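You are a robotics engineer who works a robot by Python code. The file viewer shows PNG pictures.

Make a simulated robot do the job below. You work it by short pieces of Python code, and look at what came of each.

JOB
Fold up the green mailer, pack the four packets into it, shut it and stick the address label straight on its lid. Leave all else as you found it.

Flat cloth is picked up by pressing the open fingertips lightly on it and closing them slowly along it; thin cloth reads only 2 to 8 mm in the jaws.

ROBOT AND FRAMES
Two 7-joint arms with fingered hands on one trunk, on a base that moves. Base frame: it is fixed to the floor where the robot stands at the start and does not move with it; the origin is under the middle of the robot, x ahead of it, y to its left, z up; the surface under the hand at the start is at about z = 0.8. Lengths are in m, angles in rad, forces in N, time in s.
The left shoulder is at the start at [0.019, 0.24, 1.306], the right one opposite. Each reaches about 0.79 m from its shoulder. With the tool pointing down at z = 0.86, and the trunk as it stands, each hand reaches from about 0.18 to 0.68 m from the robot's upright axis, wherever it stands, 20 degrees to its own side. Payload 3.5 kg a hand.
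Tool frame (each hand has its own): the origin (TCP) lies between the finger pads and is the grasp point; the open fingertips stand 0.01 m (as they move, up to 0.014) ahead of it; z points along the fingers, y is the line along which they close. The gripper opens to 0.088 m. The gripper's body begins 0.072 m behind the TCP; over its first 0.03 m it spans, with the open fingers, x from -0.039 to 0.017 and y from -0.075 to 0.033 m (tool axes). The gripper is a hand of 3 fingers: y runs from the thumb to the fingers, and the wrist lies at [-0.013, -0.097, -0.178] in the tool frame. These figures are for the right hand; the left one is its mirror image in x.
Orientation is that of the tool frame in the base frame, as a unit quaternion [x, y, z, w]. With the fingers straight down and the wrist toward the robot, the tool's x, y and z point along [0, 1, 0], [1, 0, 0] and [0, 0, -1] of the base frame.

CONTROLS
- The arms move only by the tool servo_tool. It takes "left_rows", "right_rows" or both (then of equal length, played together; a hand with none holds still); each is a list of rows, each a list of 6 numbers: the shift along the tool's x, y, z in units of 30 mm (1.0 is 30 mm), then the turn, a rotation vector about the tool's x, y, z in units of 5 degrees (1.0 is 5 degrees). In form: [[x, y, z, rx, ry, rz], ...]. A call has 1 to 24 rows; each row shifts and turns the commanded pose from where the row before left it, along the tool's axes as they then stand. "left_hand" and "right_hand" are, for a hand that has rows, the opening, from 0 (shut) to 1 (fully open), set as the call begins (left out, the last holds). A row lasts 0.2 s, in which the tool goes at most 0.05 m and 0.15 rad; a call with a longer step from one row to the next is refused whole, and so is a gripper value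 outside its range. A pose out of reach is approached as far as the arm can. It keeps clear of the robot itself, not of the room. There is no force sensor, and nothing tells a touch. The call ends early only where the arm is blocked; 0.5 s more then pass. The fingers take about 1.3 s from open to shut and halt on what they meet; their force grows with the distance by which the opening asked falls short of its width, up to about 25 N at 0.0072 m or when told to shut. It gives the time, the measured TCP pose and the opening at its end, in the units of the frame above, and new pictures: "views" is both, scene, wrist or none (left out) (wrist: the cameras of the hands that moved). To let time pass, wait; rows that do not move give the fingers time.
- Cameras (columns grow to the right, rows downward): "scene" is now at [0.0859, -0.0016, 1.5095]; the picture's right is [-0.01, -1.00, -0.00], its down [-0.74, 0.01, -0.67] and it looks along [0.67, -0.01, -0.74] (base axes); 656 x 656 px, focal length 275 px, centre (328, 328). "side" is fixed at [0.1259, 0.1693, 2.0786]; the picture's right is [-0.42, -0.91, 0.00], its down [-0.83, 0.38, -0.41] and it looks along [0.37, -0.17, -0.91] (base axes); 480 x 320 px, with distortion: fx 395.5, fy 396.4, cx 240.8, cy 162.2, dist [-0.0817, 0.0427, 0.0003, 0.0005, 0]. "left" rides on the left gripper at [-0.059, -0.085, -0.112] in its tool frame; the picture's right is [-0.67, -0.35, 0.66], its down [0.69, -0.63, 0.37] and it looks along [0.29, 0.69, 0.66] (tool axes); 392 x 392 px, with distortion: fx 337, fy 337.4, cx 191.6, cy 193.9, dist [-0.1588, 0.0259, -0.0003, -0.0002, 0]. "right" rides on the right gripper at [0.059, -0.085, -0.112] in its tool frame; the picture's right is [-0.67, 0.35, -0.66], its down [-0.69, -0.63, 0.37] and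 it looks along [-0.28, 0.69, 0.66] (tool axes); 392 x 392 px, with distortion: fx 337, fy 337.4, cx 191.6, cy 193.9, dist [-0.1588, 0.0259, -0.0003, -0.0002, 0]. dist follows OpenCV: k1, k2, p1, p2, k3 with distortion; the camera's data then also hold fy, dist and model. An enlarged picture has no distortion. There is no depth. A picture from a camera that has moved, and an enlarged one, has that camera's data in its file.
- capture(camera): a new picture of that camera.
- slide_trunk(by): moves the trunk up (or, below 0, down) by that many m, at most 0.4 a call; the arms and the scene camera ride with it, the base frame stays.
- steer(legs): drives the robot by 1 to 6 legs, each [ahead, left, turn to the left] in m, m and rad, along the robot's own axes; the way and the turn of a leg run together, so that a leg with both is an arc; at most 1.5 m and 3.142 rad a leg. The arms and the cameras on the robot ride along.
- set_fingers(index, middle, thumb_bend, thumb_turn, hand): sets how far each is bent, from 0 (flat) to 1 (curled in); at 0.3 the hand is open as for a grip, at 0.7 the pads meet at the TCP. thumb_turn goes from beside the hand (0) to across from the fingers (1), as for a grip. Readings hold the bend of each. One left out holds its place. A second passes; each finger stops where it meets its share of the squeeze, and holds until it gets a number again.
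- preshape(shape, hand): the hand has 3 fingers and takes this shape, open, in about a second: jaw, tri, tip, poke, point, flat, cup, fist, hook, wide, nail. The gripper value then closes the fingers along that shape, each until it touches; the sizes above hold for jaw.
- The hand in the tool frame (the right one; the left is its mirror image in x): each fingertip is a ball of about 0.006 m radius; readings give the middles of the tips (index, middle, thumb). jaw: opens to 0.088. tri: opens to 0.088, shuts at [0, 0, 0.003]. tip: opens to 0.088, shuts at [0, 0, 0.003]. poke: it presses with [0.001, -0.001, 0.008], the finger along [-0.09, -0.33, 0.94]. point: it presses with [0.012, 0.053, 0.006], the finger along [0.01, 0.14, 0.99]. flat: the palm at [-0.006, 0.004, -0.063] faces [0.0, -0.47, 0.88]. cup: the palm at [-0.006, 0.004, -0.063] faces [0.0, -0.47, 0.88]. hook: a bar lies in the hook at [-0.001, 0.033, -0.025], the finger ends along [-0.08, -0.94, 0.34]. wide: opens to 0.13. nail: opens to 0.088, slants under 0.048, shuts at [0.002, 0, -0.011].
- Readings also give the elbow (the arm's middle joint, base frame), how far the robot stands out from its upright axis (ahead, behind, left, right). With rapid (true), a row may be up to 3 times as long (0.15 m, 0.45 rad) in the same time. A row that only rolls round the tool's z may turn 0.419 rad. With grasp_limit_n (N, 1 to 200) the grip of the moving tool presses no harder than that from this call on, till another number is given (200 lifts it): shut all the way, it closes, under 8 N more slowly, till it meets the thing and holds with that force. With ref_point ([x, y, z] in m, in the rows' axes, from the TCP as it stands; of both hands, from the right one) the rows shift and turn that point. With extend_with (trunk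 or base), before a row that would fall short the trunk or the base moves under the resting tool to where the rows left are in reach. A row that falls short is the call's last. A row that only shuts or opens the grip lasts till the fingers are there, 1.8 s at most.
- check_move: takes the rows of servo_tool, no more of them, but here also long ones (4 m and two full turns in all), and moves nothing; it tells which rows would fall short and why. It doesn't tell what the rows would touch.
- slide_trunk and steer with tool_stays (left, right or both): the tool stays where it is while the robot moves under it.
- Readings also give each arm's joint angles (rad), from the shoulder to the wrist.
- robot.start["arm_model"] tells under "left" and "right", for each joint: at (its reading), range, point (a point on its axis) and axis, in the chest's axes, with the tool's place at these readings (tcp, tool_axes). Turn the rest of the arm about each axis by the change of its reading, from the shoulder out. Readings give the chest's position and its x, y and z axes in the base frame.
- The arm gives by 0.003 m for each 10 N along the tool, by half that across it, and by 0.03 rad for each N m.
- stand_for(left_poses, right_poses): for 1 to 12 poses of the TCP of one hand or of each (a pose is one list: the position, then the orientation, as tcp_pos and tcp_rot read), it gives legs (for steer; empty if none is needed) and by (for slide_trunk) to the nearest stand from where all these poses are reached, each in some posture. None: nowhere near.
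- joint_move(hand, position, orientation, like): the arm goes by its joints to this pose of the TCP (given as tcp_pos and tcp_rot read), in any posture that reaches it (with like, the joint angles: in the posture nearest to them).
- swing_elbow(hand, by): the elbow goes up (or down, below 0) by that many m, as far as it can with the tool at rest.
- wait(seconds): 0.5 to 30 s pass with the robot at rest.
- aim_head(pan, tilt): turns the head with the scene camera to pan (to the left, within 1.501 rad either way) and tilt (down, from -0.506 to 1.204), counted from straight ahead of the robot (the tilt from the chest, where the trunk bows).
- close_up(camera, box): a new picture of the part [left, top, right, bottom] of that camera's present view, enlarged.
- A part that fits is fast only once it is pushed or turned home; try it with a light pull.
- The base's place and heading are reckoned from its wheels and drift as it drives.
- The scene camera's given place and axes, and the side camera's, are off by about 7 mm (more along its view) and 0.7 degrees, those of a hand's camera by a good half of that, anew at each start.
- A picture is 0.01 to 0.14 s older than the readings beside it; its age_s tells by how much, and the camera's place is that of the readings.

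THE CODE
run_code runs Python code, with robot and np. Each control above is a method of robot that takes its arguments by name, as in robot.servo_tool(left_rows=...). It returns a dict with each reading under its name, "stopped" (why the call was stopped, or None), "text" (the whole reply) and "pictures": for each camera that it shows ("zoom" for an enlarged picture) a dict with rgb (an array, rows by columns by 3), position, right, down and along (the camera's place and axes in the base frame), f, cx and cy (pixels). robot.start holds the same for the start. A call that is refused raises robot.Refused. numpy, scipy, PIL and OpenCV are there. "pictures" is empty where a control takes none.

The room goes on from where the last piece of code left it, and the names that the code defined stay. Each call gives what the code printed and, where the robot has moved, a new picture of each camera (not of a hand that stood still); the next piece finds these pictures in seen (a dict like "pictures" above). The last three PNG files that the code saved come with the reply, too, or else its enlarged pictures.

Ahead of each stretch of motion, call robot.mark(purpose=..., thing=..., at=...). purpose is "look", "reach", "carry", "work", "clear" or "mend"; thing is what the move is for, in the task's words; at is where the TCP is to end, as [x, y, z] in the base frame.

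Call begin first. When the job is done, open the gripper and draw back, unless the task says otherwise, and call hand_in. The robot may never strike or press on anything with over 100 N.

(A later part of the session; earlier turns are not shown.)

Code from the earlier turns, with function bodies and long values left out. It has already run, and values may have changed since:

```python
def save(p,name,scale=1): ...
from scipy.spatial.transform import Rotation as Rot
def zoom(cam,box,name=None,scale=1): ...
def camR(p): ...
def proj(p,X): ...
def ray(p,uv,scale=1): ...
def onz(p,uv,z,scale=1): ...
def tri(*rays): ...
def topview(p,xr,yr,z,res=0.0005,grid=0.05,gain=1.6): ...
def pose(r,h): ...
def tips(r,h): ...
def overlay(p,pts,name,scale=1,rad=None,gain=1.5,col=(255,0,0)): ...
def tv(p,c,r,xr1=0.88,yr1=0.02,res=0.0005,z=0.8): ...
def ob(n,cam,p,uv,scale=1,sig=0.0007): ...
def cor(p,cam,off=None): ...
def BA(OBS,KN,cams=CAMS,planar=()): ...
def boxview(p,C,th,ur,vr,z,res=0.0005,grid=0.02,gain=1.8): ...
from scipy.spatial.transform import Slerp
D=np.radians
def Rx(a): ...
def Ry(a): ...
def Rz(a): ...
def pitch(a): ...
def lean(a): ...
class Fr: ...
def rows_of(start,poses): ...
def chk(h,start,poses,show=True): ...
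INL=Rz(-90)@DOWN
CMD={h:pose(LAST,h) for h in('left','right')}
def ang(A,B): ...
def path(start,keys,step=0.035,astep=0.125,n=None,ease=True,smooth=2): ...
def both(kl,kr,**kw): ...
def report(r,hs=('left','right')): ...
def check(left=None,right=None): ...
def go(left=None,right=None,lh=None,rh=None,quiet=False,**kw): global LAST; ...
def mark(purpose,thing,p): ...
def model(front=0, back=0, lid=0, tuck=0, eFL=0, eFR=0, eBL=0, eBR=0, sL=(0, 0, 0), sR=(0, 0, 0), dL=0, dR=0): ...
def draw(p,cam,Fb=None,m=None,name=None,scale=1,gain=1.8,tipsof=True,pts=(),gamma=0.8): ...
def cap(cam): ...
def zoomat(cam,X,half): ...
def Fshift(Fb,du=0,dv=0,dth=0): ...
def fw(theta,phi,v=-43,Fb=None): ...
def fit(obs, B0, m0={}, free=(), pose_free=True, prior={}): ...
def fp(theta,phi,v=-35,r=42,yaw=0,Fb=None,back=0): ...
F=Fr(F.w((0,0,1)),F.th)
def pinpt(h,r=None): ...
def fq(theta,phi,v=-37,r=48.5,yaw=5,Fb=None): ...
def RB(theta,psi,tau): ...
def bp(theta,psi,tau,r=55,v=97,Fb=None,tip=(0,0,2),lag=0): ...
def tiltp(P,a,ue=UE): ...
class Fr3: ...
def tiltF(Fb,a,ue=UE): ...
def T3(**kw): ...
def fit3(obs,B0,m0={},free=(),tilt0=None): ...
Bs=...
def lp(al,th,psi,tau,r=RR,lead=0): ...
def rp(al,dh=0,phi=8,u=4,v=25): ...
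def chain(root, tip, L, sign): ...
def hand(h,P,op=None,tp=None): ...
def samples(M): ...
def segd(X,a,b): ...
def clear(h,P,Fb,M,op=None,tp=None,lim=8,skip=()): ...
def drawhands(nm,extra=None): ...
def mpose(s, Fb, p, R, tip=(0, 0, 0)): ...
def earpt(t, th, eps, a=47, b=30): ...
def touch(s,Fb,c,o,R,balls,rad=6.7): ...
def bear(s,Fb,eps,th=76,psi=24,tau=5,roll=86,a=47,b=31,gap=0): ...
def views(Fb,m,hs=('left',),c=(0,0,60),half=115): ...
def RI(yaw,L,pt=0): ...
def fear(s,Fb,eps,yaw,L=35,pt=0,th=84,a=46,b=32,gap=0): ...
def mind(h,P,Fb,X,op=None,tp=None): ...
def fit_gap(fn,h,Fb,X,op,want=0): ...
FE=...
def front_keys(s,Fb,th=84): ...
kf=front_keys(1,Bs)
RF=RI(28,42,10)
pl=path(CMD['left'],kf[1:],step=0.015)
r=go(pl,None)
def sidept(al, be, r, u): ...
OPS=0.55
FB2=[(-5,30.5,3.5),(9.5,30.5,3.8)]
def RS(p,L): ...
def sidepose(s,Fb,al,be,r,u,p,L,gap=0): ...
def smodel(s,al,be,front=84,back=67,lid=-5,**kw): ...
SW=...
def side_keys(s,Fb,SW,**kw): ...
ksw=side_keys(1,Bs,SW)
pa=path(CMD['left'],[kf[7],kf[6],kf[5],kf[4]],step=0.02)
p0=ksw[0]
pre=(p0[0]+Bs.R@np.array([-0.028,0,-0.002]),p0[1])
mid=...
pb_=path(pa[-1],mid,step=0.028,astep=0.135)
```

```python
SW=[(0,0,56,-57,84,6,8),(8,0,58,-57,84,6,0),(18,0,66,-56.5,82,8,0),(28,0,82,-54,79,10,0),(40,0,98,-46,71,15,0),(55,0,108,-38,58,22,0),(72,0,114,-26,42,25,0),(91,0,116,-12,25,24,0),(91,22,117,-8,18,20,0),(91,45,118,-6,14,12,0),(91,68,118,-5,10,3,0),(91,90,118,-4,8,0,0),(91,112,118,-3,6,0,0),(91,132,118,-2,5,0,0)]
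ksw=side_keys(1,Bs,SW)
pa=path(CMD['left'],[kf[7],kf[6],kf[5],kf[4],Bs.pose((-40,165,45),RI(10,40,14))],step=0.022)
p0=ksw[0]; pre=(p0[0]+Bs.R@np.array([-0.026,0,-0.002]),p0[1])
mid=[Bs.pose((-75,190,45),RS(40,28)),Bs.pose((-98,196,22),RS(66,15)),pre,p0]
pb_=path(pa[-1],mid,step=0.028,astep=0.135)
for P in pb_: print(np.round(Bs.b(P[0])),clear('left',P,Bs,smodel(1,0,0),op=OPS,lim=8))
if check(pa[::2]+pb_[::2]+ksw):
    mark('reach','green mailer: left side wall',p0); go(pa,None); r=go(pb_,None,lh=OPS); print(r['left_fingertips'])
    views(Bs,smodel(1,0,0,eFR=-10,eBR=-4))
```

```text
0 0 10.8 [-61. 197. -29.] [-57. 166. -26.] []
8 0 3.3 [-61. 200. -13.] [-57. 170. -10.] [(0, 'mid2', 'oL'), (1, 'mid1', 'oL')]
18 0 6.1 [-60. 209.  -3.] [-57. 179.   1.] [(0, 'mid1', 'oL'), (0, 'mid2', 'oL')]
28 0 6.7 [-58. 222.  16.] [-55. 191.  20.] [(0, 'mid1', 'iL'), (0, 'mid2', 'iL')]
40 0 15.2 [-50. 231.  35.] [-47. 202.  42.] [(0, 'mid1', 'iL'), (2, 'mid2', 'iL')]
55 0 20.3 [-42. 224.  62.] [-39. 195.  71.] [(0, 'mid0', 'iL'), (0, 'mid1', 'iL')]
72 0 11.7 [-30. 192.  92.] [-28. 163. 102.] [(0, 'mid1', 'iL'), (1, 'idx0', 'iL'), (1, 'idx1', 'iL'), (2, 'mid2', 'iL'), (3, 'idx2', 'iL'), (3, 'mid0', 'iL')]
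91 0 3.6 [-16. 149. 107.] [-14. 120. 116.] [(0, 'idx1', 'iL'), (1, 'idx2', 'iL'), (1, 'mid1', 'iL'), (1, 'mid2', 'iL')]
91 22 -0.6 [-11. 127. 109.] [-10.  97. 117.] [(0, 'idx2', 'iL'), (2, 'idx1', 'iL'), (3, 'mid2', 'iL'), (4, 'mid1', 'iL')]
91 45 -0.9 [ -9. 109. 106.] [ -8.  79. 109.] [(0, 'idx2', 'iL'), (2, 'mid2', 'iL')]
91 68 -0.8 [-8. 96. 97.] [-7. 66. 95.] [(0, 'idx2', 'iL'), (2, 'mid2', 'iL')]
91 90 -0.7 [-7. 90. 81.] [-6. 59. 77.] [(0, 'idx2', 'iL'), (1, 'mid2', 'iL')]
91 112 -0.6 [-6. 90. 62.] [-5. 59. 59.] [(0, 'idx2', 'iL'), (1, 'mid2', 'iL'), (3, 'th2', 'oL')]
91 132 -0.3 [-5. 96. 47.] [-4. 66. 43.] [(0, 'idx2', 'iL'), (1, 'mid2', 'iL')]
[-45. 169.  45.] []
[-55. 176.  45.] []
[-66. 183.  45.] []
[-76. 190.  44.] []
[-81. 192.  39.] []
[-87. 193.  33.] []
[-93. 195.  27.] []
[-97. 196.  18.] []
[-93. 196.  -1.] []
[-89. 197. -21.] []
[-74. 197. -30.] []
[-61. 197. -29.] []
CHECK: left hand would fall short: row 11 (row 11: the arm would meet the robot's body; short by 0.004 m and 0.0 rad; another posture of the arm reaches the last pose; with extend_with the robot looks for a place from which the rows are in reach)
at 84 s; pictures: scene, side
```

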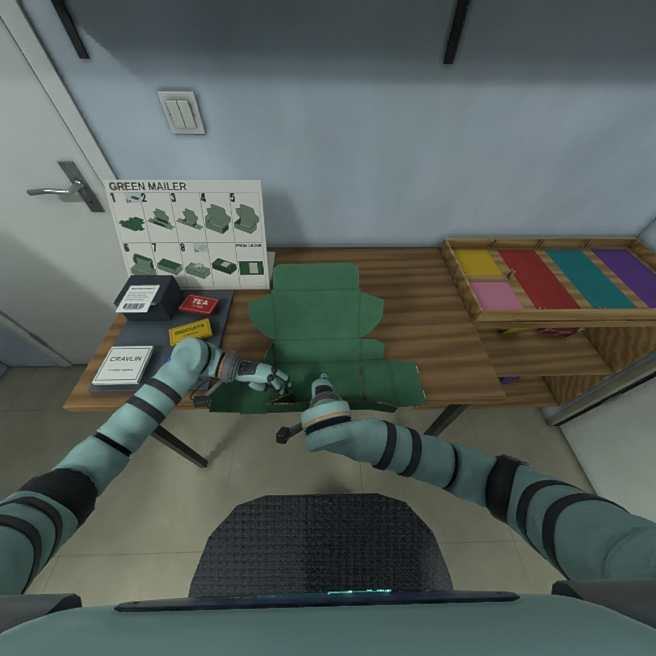

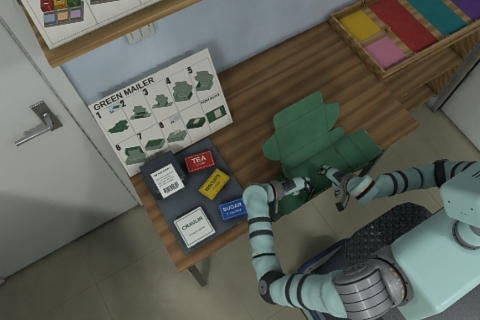

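```python
import io,contextlib
SW[0]=(0,0,56,-57,79,6,6); SW[1]=(8,0,58,-57,80,6,0); SW[2]=(18,0,66,-56.5,79,8,0); SW[3]=(28,0,82,-54,77,10,0)
with contextlib.redirect_stdout(io.StringIO()): ksw=side_keys(1,Bs,SW)
p0=ksw[0]; pre=(p0[0]+Bs.R@np.array([-0.023,0,0.0]),Bs.R@RS(72,8))
mid=[Bs.pose((-72,190,45),RS(38,28)),Bs.pose((-92,196,20),RS(60,15)),pre,p0]
pb_=path(pa[-1],mid,step=0.028,astep=0.135)
print([clear('left',P,Bs,smodel(1,0,0),op=OPS,lim=6) for P in pb_])
if check(pa[::2]+pb_[1::2]+ksw) and check(pa+pb_):
    mark('reach','green mailer: left side wall',p0); go(pa,None); r=go(pb_,None,lh=OPS); print(r['left_fingertips'])
    views(Bs,smodel(1,0,0,eFR=-10,eBR=-4))
```

```text
[[], [], [], [], [], [], [], [], [], [], []]
CHECK: every row is in reach
CHECK: every row is in reach
left tcp [-77.7 160.3  44.2] err [-0.1 -1.7 -0.8] rot [-0.3 -0.  -0.2] w 0.0001 tips [[-81.7, 159.6, 40.6], [-66.7, 161.5, 45.2], [-75.4, 160.0, 45.6]] elb [-403.  385.  142.]
left tcp [-96.9 192.4 -29.2] err [ 1.8 -1.2 -1.2] rot [-0.4  0.1 -0.1] w 0.0468 tips [[-94.7, 161.9, -31.5], [-92.3, 163.3, -17.8], [-95.5, 223.2, -33.3]] elb [-528.  241.  121.]
[[-0.0052, 0.03, 0.0031], [0.0088, 0.0302, 0.0028], [-0.0003, -0.0311, 0.0016]]
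at 91 s; pictures: scene, left, side, b.png, a.png
```

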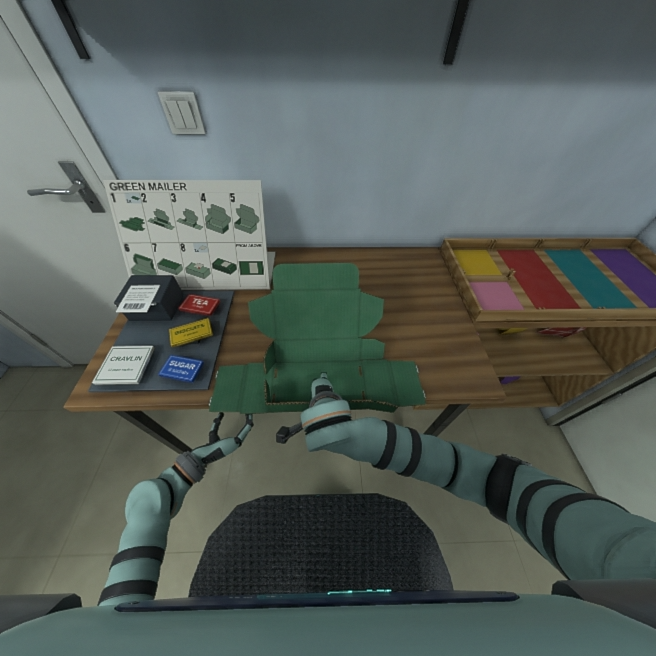

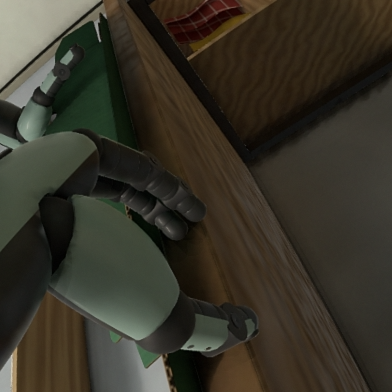

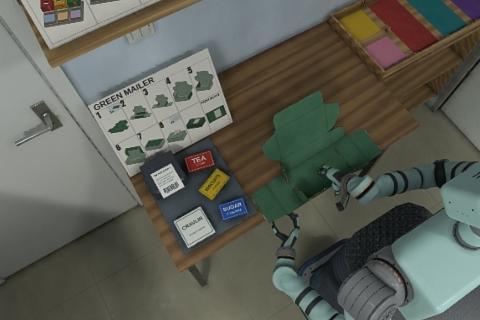

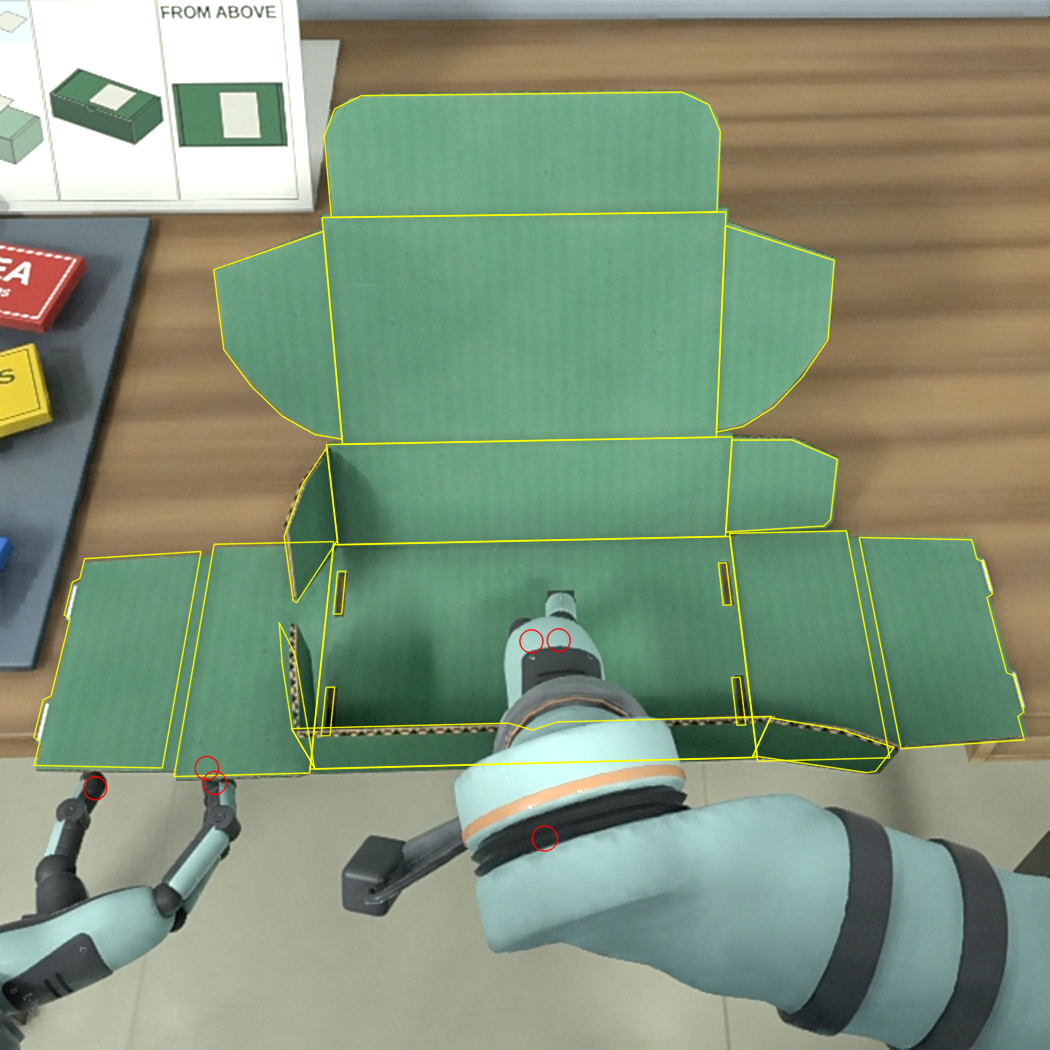

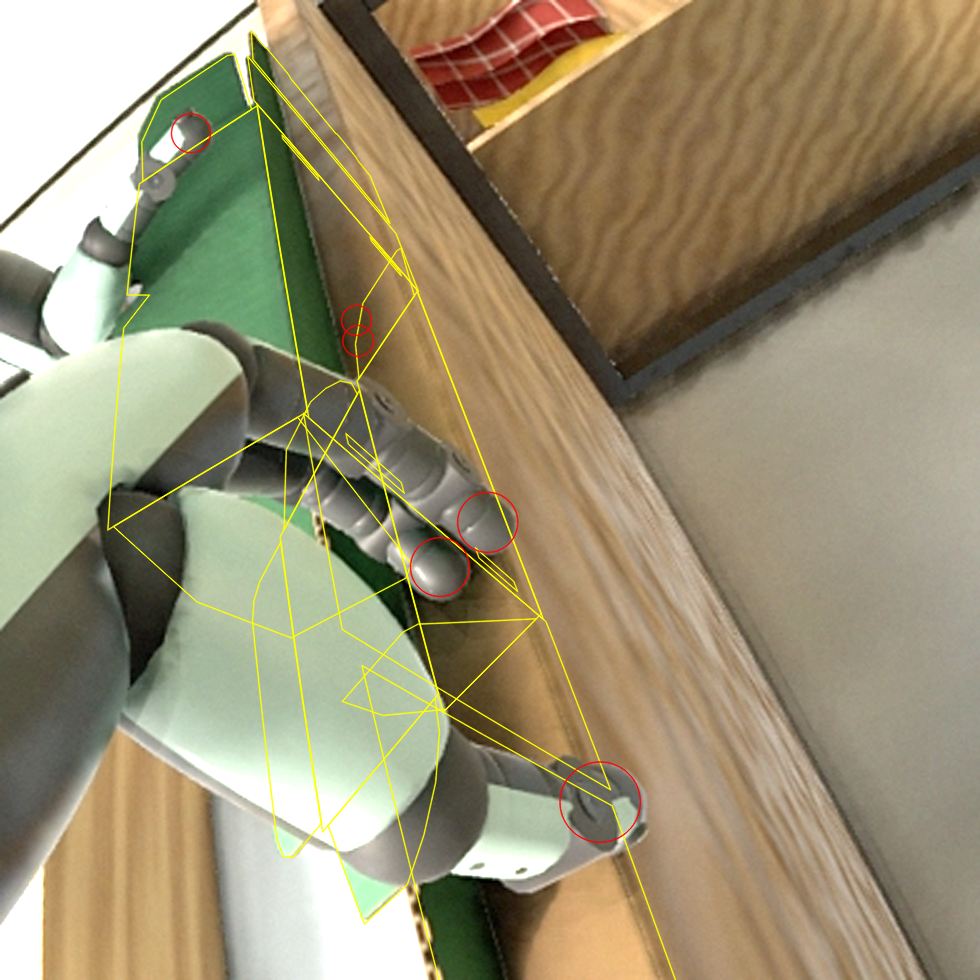

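```python
sh=lambda P,d,Fb=None:(P[0]+(Fb or F).R@np.array(d)/1000,P[1])
kk=[sh(k,(-1.5,0,0)) for k in ksw[1:4]]+ksw[4:6]
pl=path(CMD['left'],kk,step=0.014,astep=0.1)
mark('work','green mailer: left side wall',ksw[-1]); r=go(pl,None); report(r,['right'])
views(Bs,smodel(1,55,0,eFR=-10,eBR=-4))
```

```text
left tcp [-79.3 219.2  59.2] err [ 0.7 -1.8 -2.4] rot [-0.3 -0.1 -0. ] w 0.0478 tips [[-79.4, 189.2, 65.0], [-70.2, 192.9, 76.7], [-78.2, 247.6, 46.4]] elb [-508.  370.  147.]
right tcp [-88.7  -6.9   8.7] err [0.1 2.1 6.3] rot [-0.1 -1.1 -0.1] w 0.0815 tips [[-39.5, -1.4, 10.7], [-38.6, -15.6, 9.5], [-138.8, -7.3, 3.5]] elb [-283. -292.  136.]
at 97 s; pictures: scene, left, side, b.png, a.png
```

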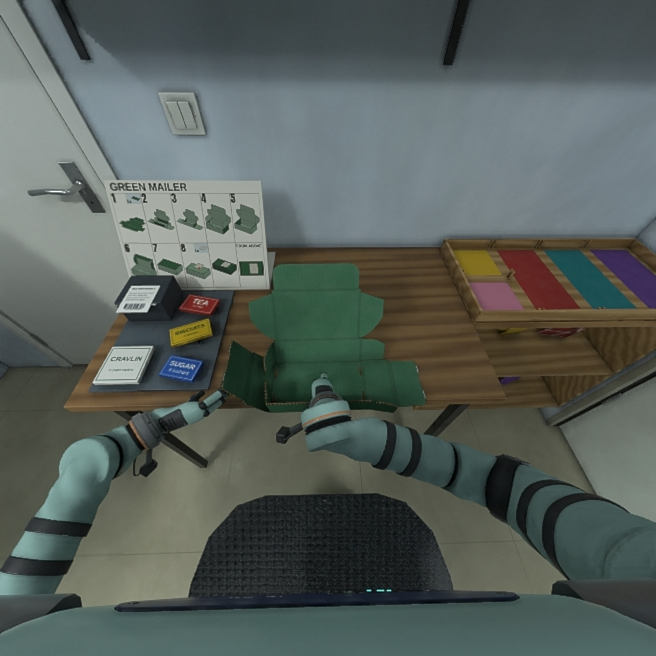

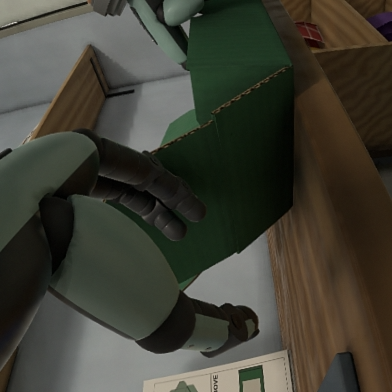

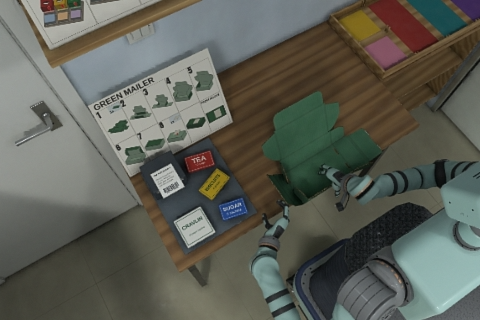

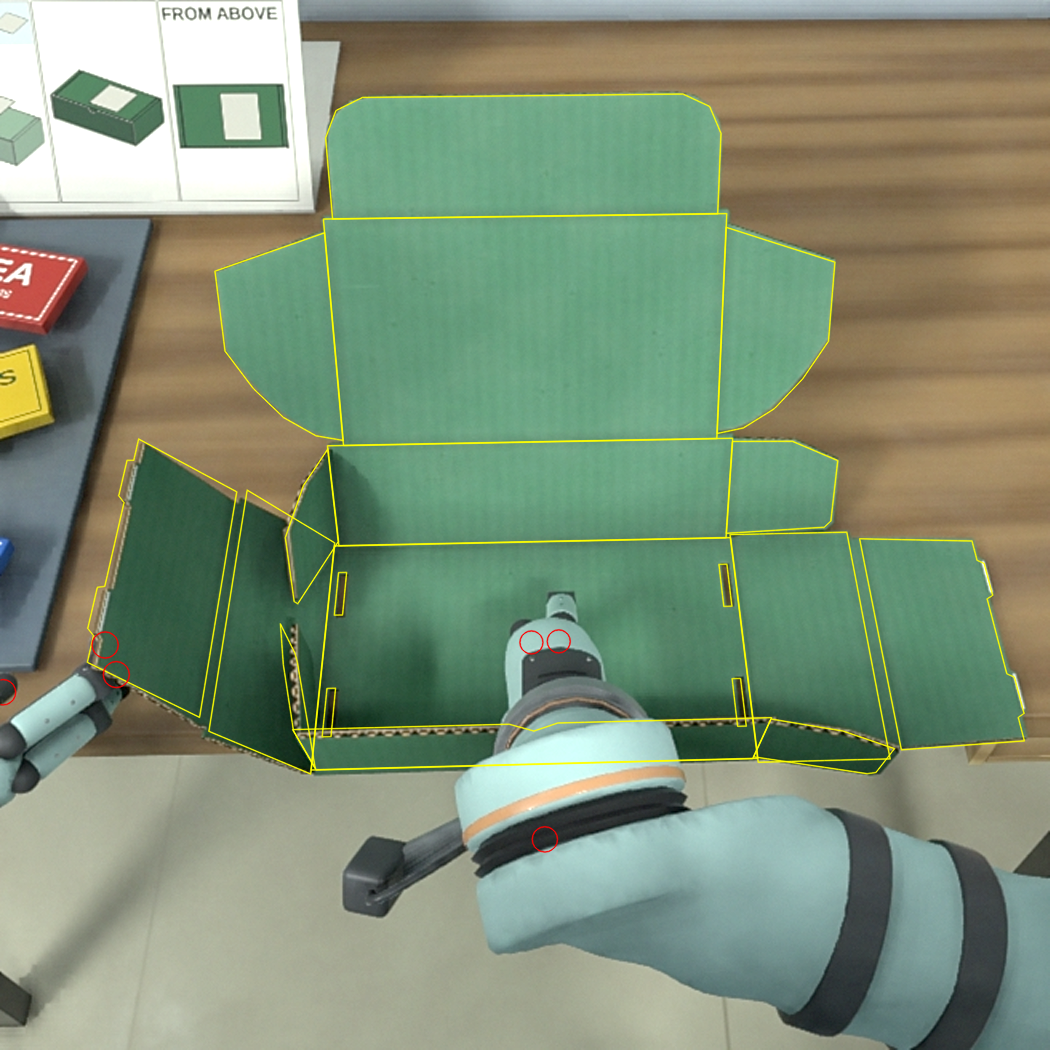

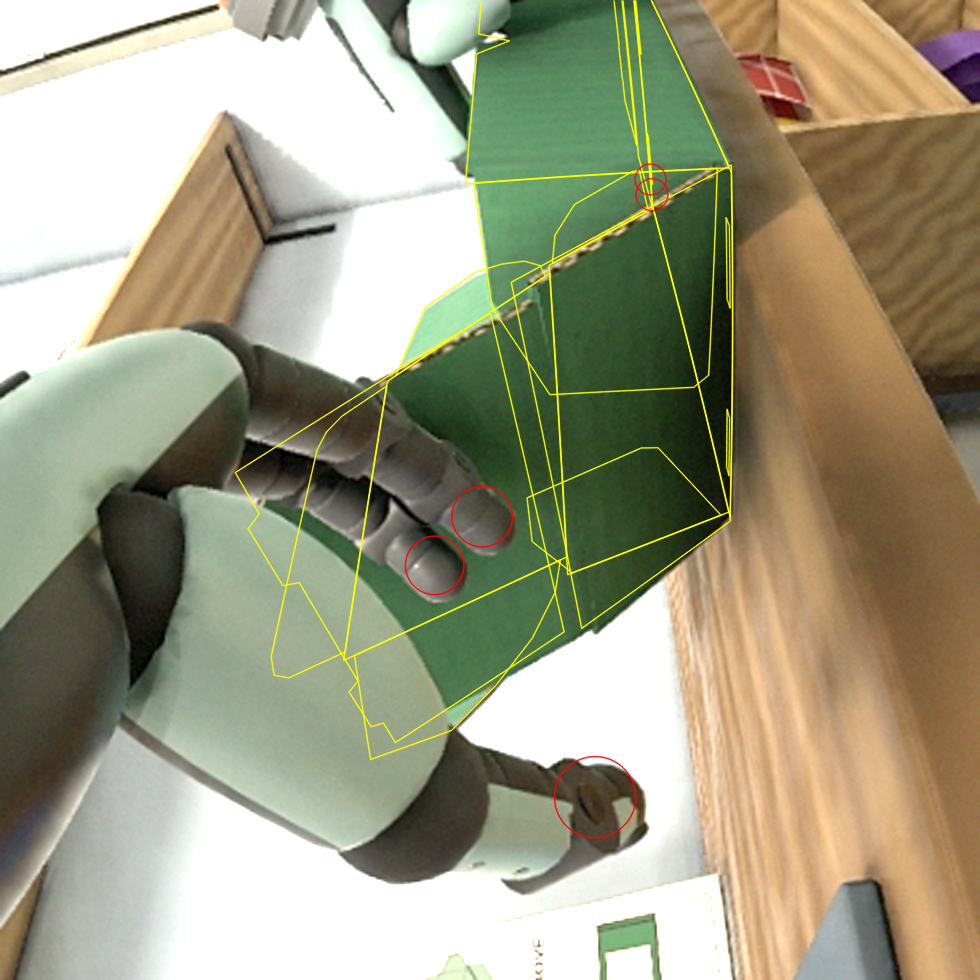

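```python
THL=(-0.3,-31,1.6)
def thumbpose(s,Fb,al,r,u,p,L,gap=0,tip=THL):
    c,o=sidept(al,0,r,u); return mpose(s,Fb,c+o*(7.8+gap),RS(p,L),tip)
def beta_for(s,Fb,P,al,op=OPS,tp=None):
    h='left' if s>0 else 'right'; k='L' if s>0 else 'R'; H=[c for c in hand(h,P,op,tp) if c[0][:3] in('idx','mid')]; best=None
    for be in range(180,-1,-3):
        X=samples({'i':smodel(s,al,be)['i'+k]})['i']; d=min(segd(X,Fb.b(a),Fb.b(b)).min()-rr-0.7 for n,a,b,rr in H)
        if d<0: return be+2
    return None
KT=[(58,54,-34,50,38,28),(64,55,-29,44,48,10),(68,55,-25,40,52,0),(80,55,-17,30,45,0),(91,54,-10,19,35,0),(91,50,-6,12,24,0),(91,44,-4,8,13,0)]
kt=[thumbpose(1,Bs,al,r_,u,p,L,g) for al,r_,u,p,L,g in KT]
for k,P in zip(KT,kt):
    be=beta_for(1,Bs,P,k[0]); print(k,np.round(Bs.b(P[0]+P[1]@np.array([0,.0305,.0035]))),np.round(Bs.b(P[0]+P[1]@np.array(THL)/1000)),be,clear('left',P,Bs,smodel(1,k[0],be or 0),op=OPS,lim=4))
pl=path(CMD['left'],kt,step=0.014,astep=0.11); print(len(pl)); check(pl)
```

```text
(58, 54, -34, 50, 38, 28) [-32. 120.  65.] [-34. 169.  28.] 140 [(-5, 'idx2', 'eFL'), (0, 'idx2', 'iL')]
(64, 55, -29, 44, 48, 10) [-27. 109.  87.] [-29. 151.  42.] 95 [(0, 'idx2', 'iL')]
(68, 55, -25, 40, 52, 0) [-24.  99.  97.] [-25. 138.  49.] 83 [(-1, 'idx2', 'iL'), (-1, 'th2', 'oL')]
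(80, 55, -17, 30, 45, 0) [-16.  83.  96.] [-17. 128.  54.] 77 [(-1, 'th2', 'oL'), (0, 'idx2', 'iL'), (2, 'th2', 'eFL')]
(91, 54, -10, 19, 35, 0) [-9. 66. 89.] [-10. 117.  55.] 77 [(-1, 'th2', 'oL'), (1, 'idx2', 'iL'), (1, 'th2', 'eFL')]
(91, 50, -6, 12, 24, 0) [-5. 61. 74.] [ -6. 117.  51.] 95 [(-1, 'th2', 'oL'), (1, 'idx2', 'iL'), (2, 'th2', 'eFL'), (3, 'mid2', 'iL')]
(91, 44, -4, 8, 13, 0) [-3. 57. 57.] [ -4. 118.  45.] 113 [(-1, 'th2', 'oL'), (0, 'idx2', 'iL'), (1, 'mid2', 'iL'), (2, 'th2', 'eFL')]
18
CHECK: every row is in reach
at 100 s; pictures: scene, side
```

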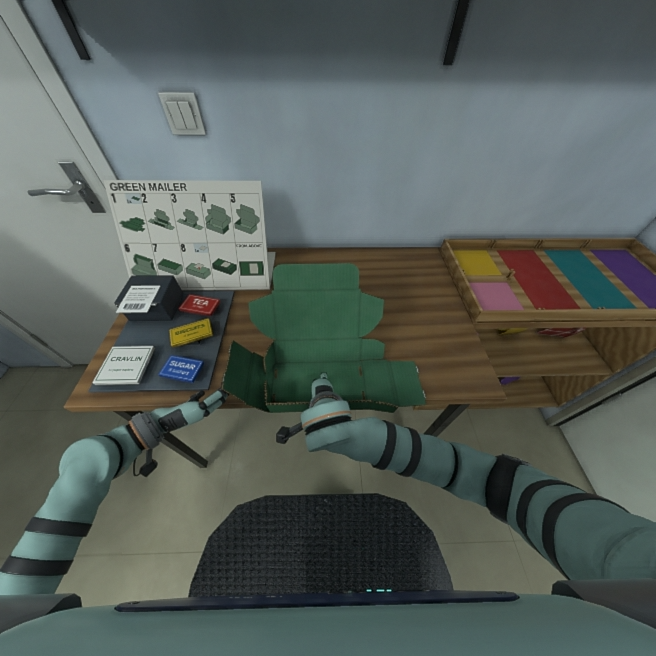

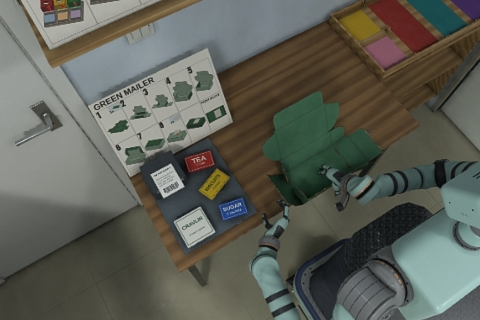

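```python
FTS=(0,30.5,3.5)
def first(s,Fb): return [mpose(s,Fb,(-35,168,91),RS(53,33),FTS),mpose(s,Fb,(-30,134,102),RS(46,45),FTS)]
kt=first(1,Bs)+[thumbpose(1,Bs,al,r_,u,p,L,g) for al,r_,u,p,L,g in KT[2:]]
for al,P in zip((57,64),kt): be=beta_for(1,Bs,P,al); print(be,clear('left',P,Bs,smodel(1,al,be),op=OPS,lim=4))
pl=path(CMD['left'],kt[:5],step=0.016,astep=0.11)
if check(pl):
    r=go(pl,None); report(r,['right']); print(r['left_fingertips'])
    views(Bs,smodel(1,91,77,eFR=-10,eBR=-4),('left','right'))
```

```text
23 [(-1, 'idx1', 'iL'), (0, 'idx2', 'iL'), (2, 'mid0', 'iL'), (2, 'mid1', 'iL'), (3, 'mid2', 'iL')]
50 [(0, 'idx2', 'iL')]
CHECK: every row is in reach
left tcp [-45.8  89.4  75.8] err [ 1.7 -0.7  1.8] rot [-0.2  0.1  0. ] w 0.0486 tips [[-49.8, 60.7, 90.7], [-35.8, 64.9, 92.2], [-45.7, 113.8, 56.5]] elb [-341.  417.  175.]
right tcp [-88.6  -7.1   8.6] err [0.2 1.9 6.2] rot [-0.1 -1.1 -0.1] w 0.0812 tips [[-39.5, -1.6, 10.6], [-38.5, -15.8, 9.4], [-138.7, -7.5, 3.4]] elb [-283. -292.  136.]
[[-0.0054, 0.032, 0.0028], [0.0091, 0.0295, 0.0039], [-0.0003, -0.0311, 0.0016]]
at 110 s; pictures: scene, left, side, b.png, a.png, c.png
```

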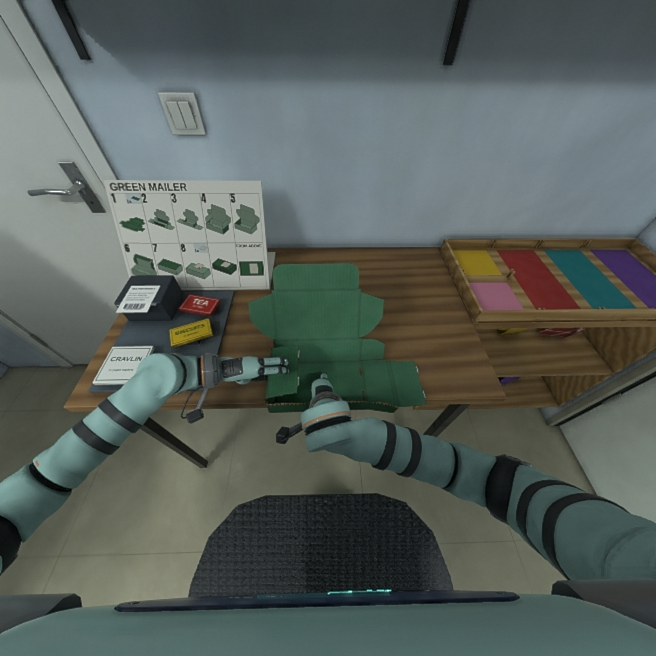

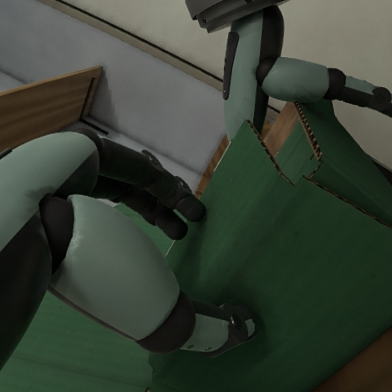

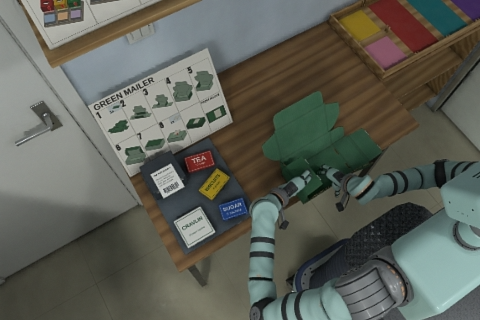

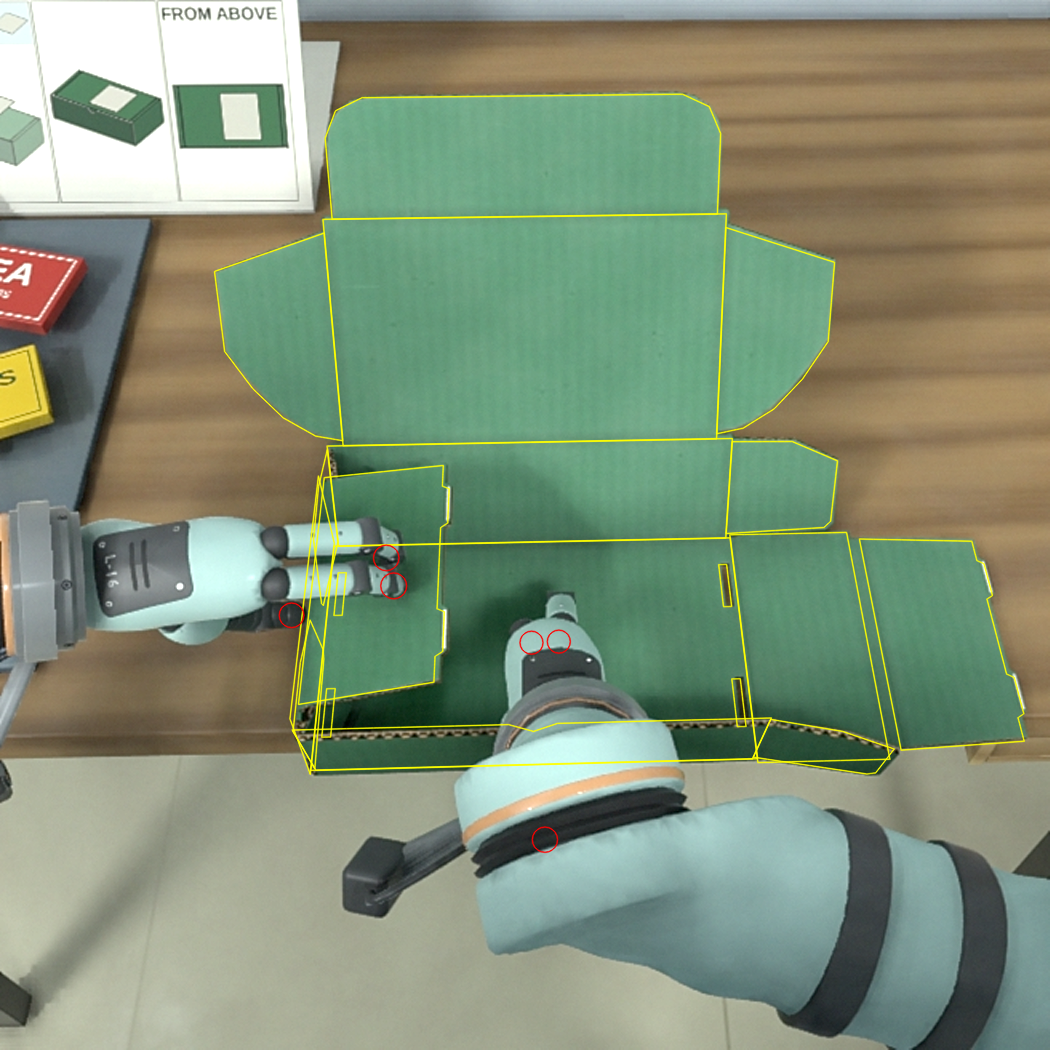

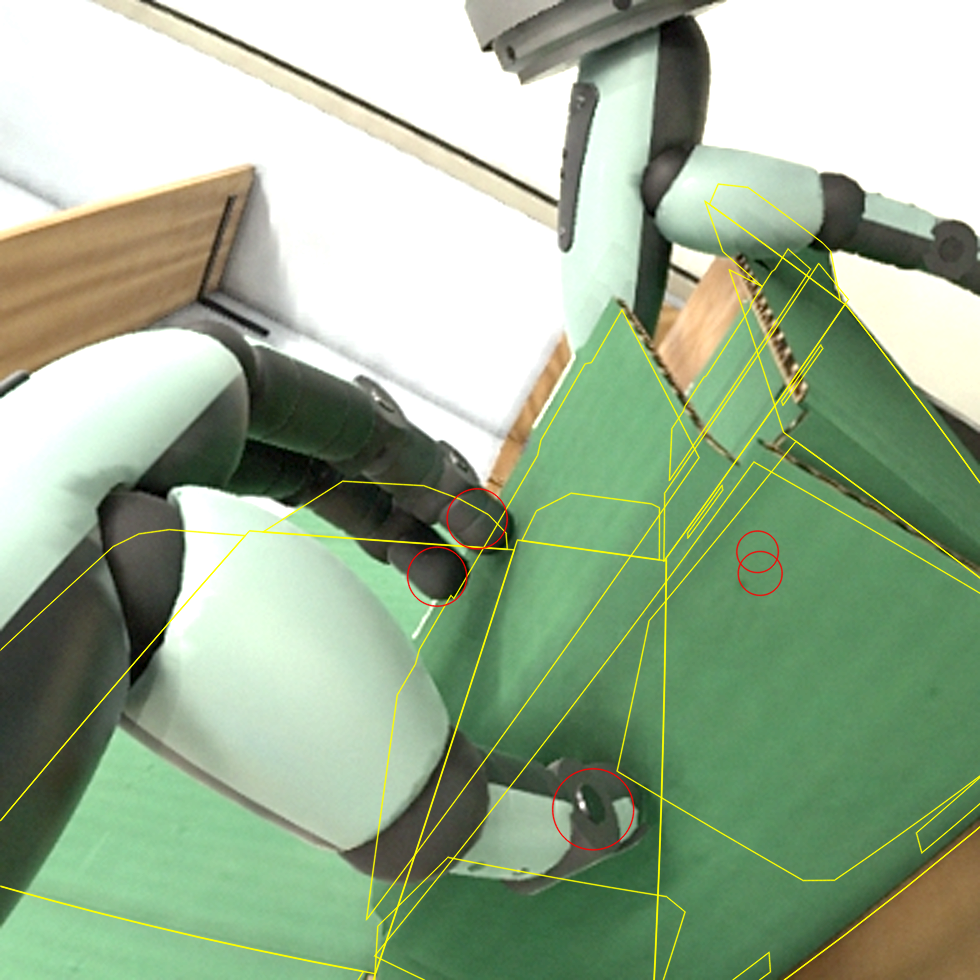

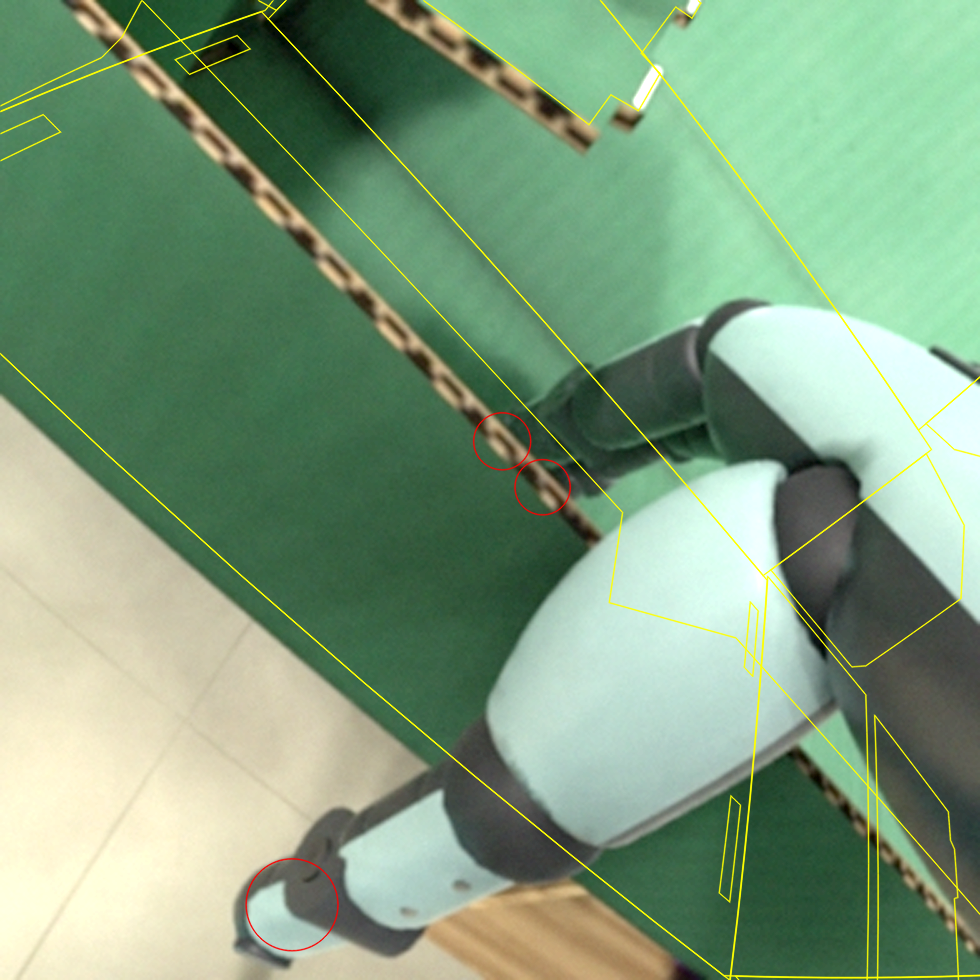

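```python
pl=path(CMD['left'],kt[5:],step=0.010,astep=0.08)
pr=path(CMD['right'],[rp(0,-5,-4,-1,-6)],n=4)
if check(pl,pr):
    r=go(pl,pr); print(r['left_fingertips'])
    views(Bs,smodel(1,91,113,front=88,eFR=-10,eBR=-4),('left','right'))
```

```text
CHECK: every row is in reach
left tcp [-42.6  84.8  67.3] err [-1.5 -0.  13.8] rot [-2.1 -0.3  0. ] w 0.0502 tips [[-46.2, 53.0, 72.7], [-33.2, 54.1, 73.8], [-42.8, 114.4, 57.6]] elb [-260.  423.  225.]
right tcp [-88.2  -8.5  13.7] err [-0.7  0.5  5.2] rot [-0.3 -1.5 -0.4] w 0.081 tips [[-39.1, -3.2, 10.0], [-38.4, -17.4, 8.7], [-138.5, -8.7, 14.3]] elb [-280. -281.  135.]
[[-0.0041, 0.0321, 0.0025], [0.009, 0.0314, 0.0031], [-0.0003, -0.0311, 0.0016]]
at 118 s; pictures: scene, right, left, side, b.png, a.png, c.png
```

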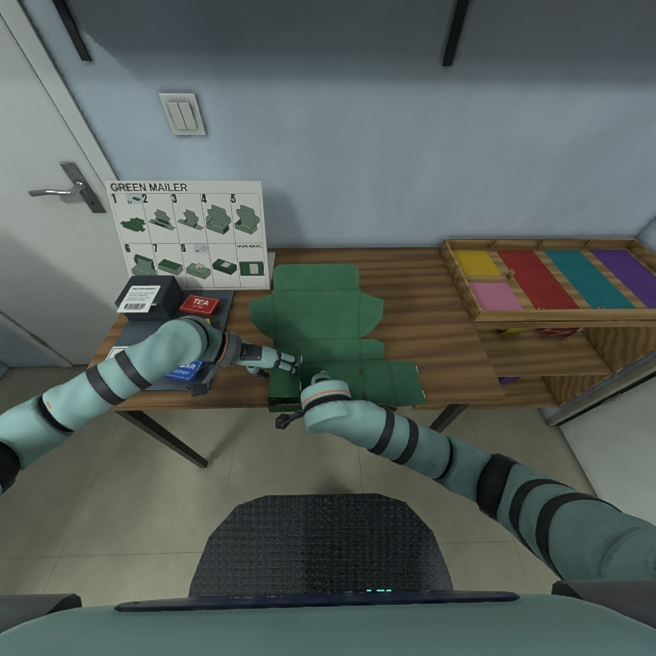

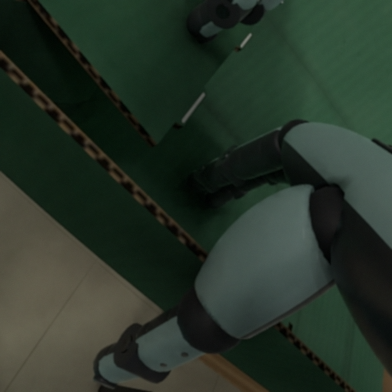

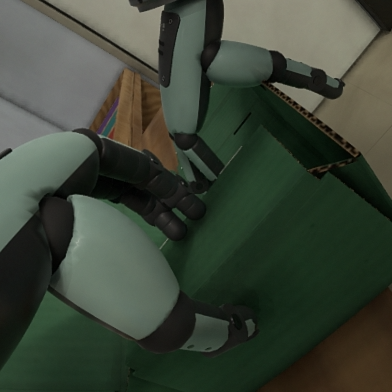

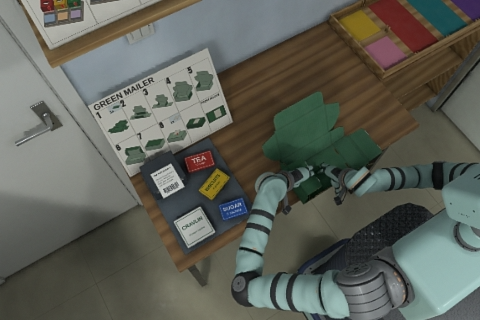

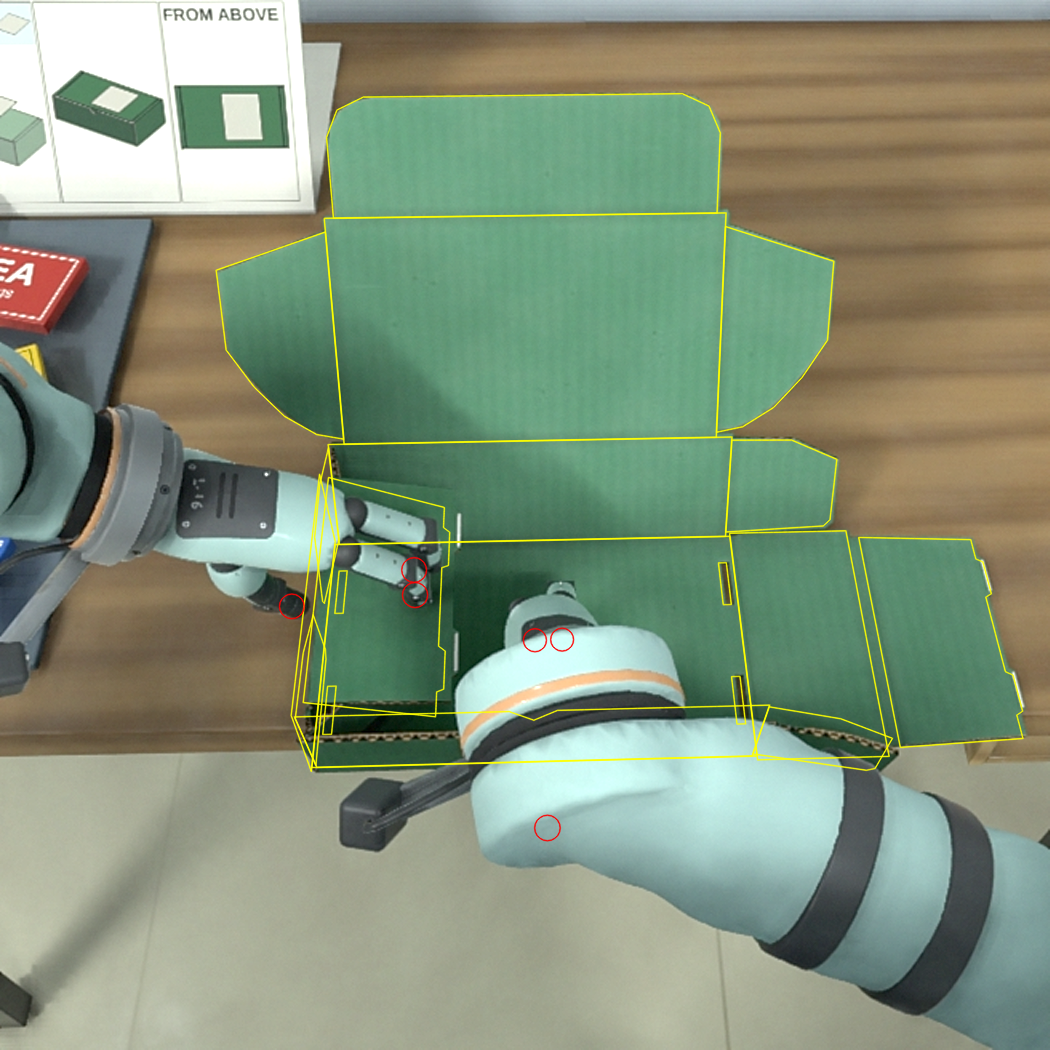

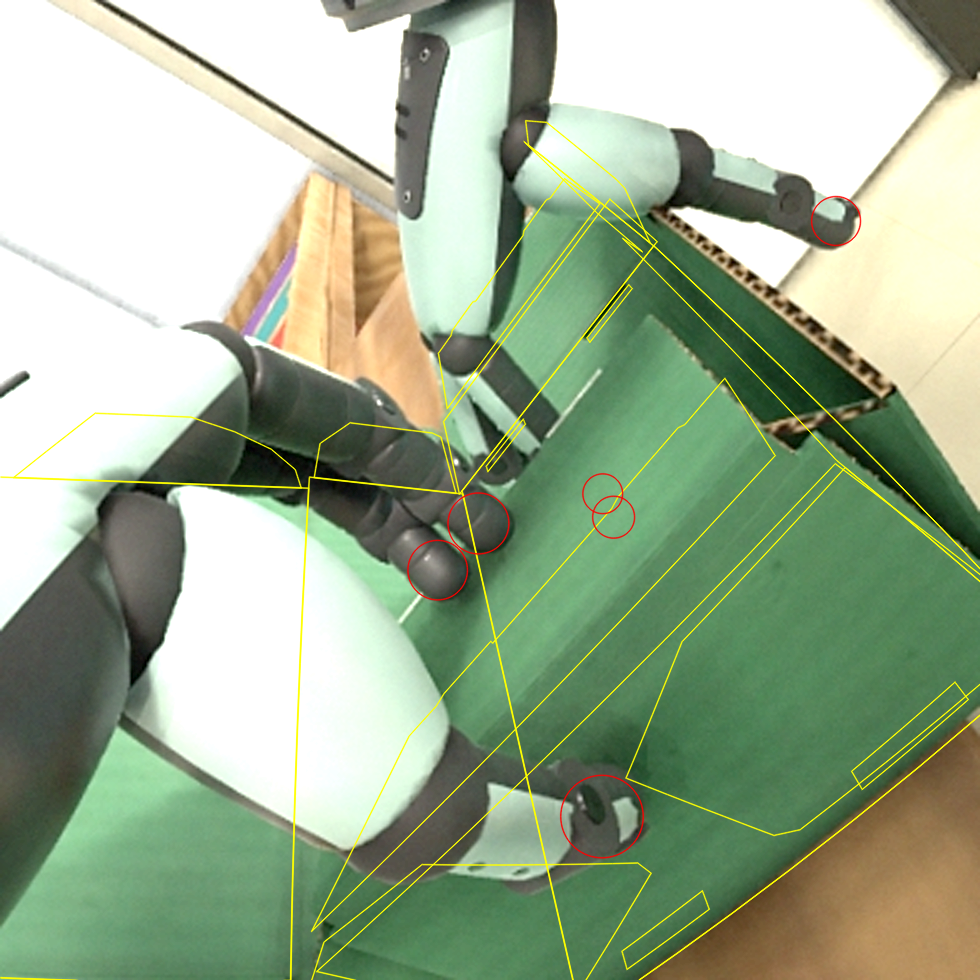

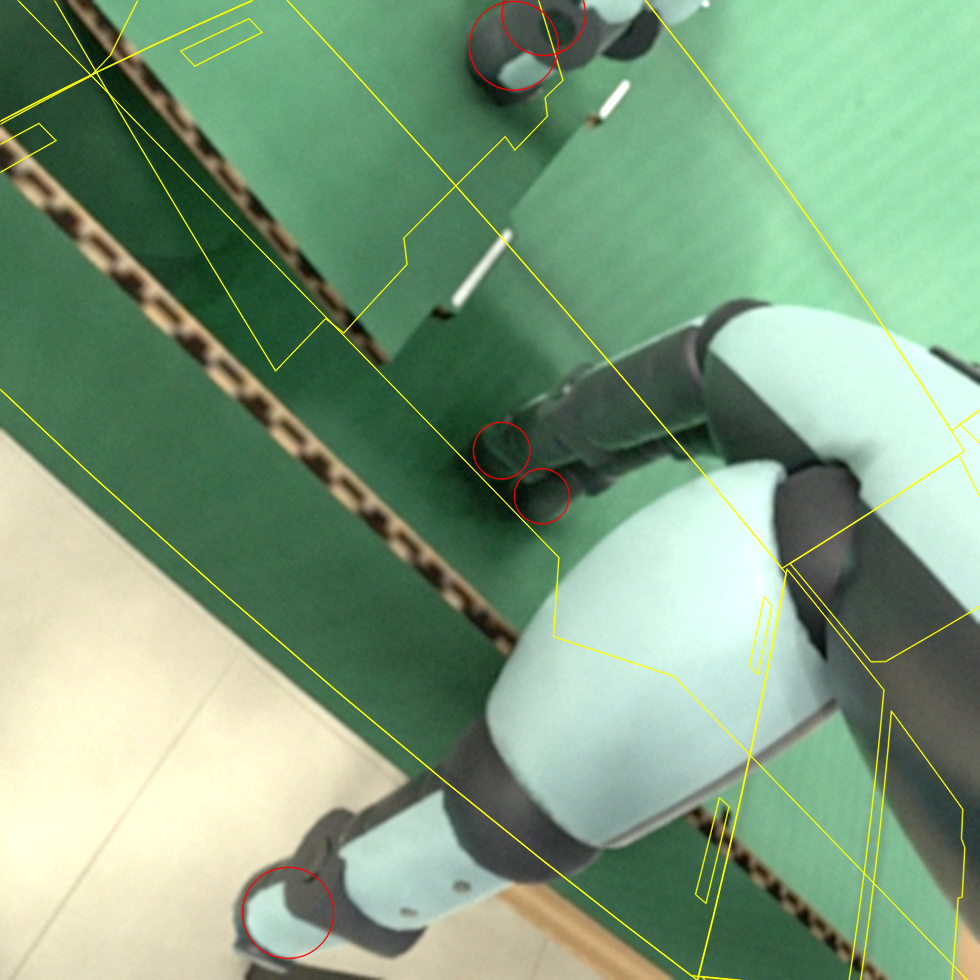

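```python
mark('mend','green mailer: left side wall',sh(CMD['left'],(0,0,11)))
r=go([sh(CMD['left'],(0,0,6)),sh(CMD['left'],(0,0,11))],None)
draw(zoomat('scene',Bs.w((0,85,60)),40),'scene',Bs,None,'b',1.6,2.5,False)
draw(zoom('left',[230,90,392,252]),'left',Bs,None,'a',2.5,3,False)
draw(zoom('right',[0,0,200,200]),'right',Bs,None,'c',2.5,4,False);
```

```text
left tcp [-41.7  82.6  70.1] err [-0.6 -2.3  5.6] rot [-0.9 -0.   0.2] w 0.0473 tips [[-46.7, 53.9, 72.2], [-31.3, 53.0, 75.3], [-42.0, 112.4, 61.0]] elb [-256.  425.  231.]
at 124 s; pictures: scene, side, b.png, a.png, c.png
```

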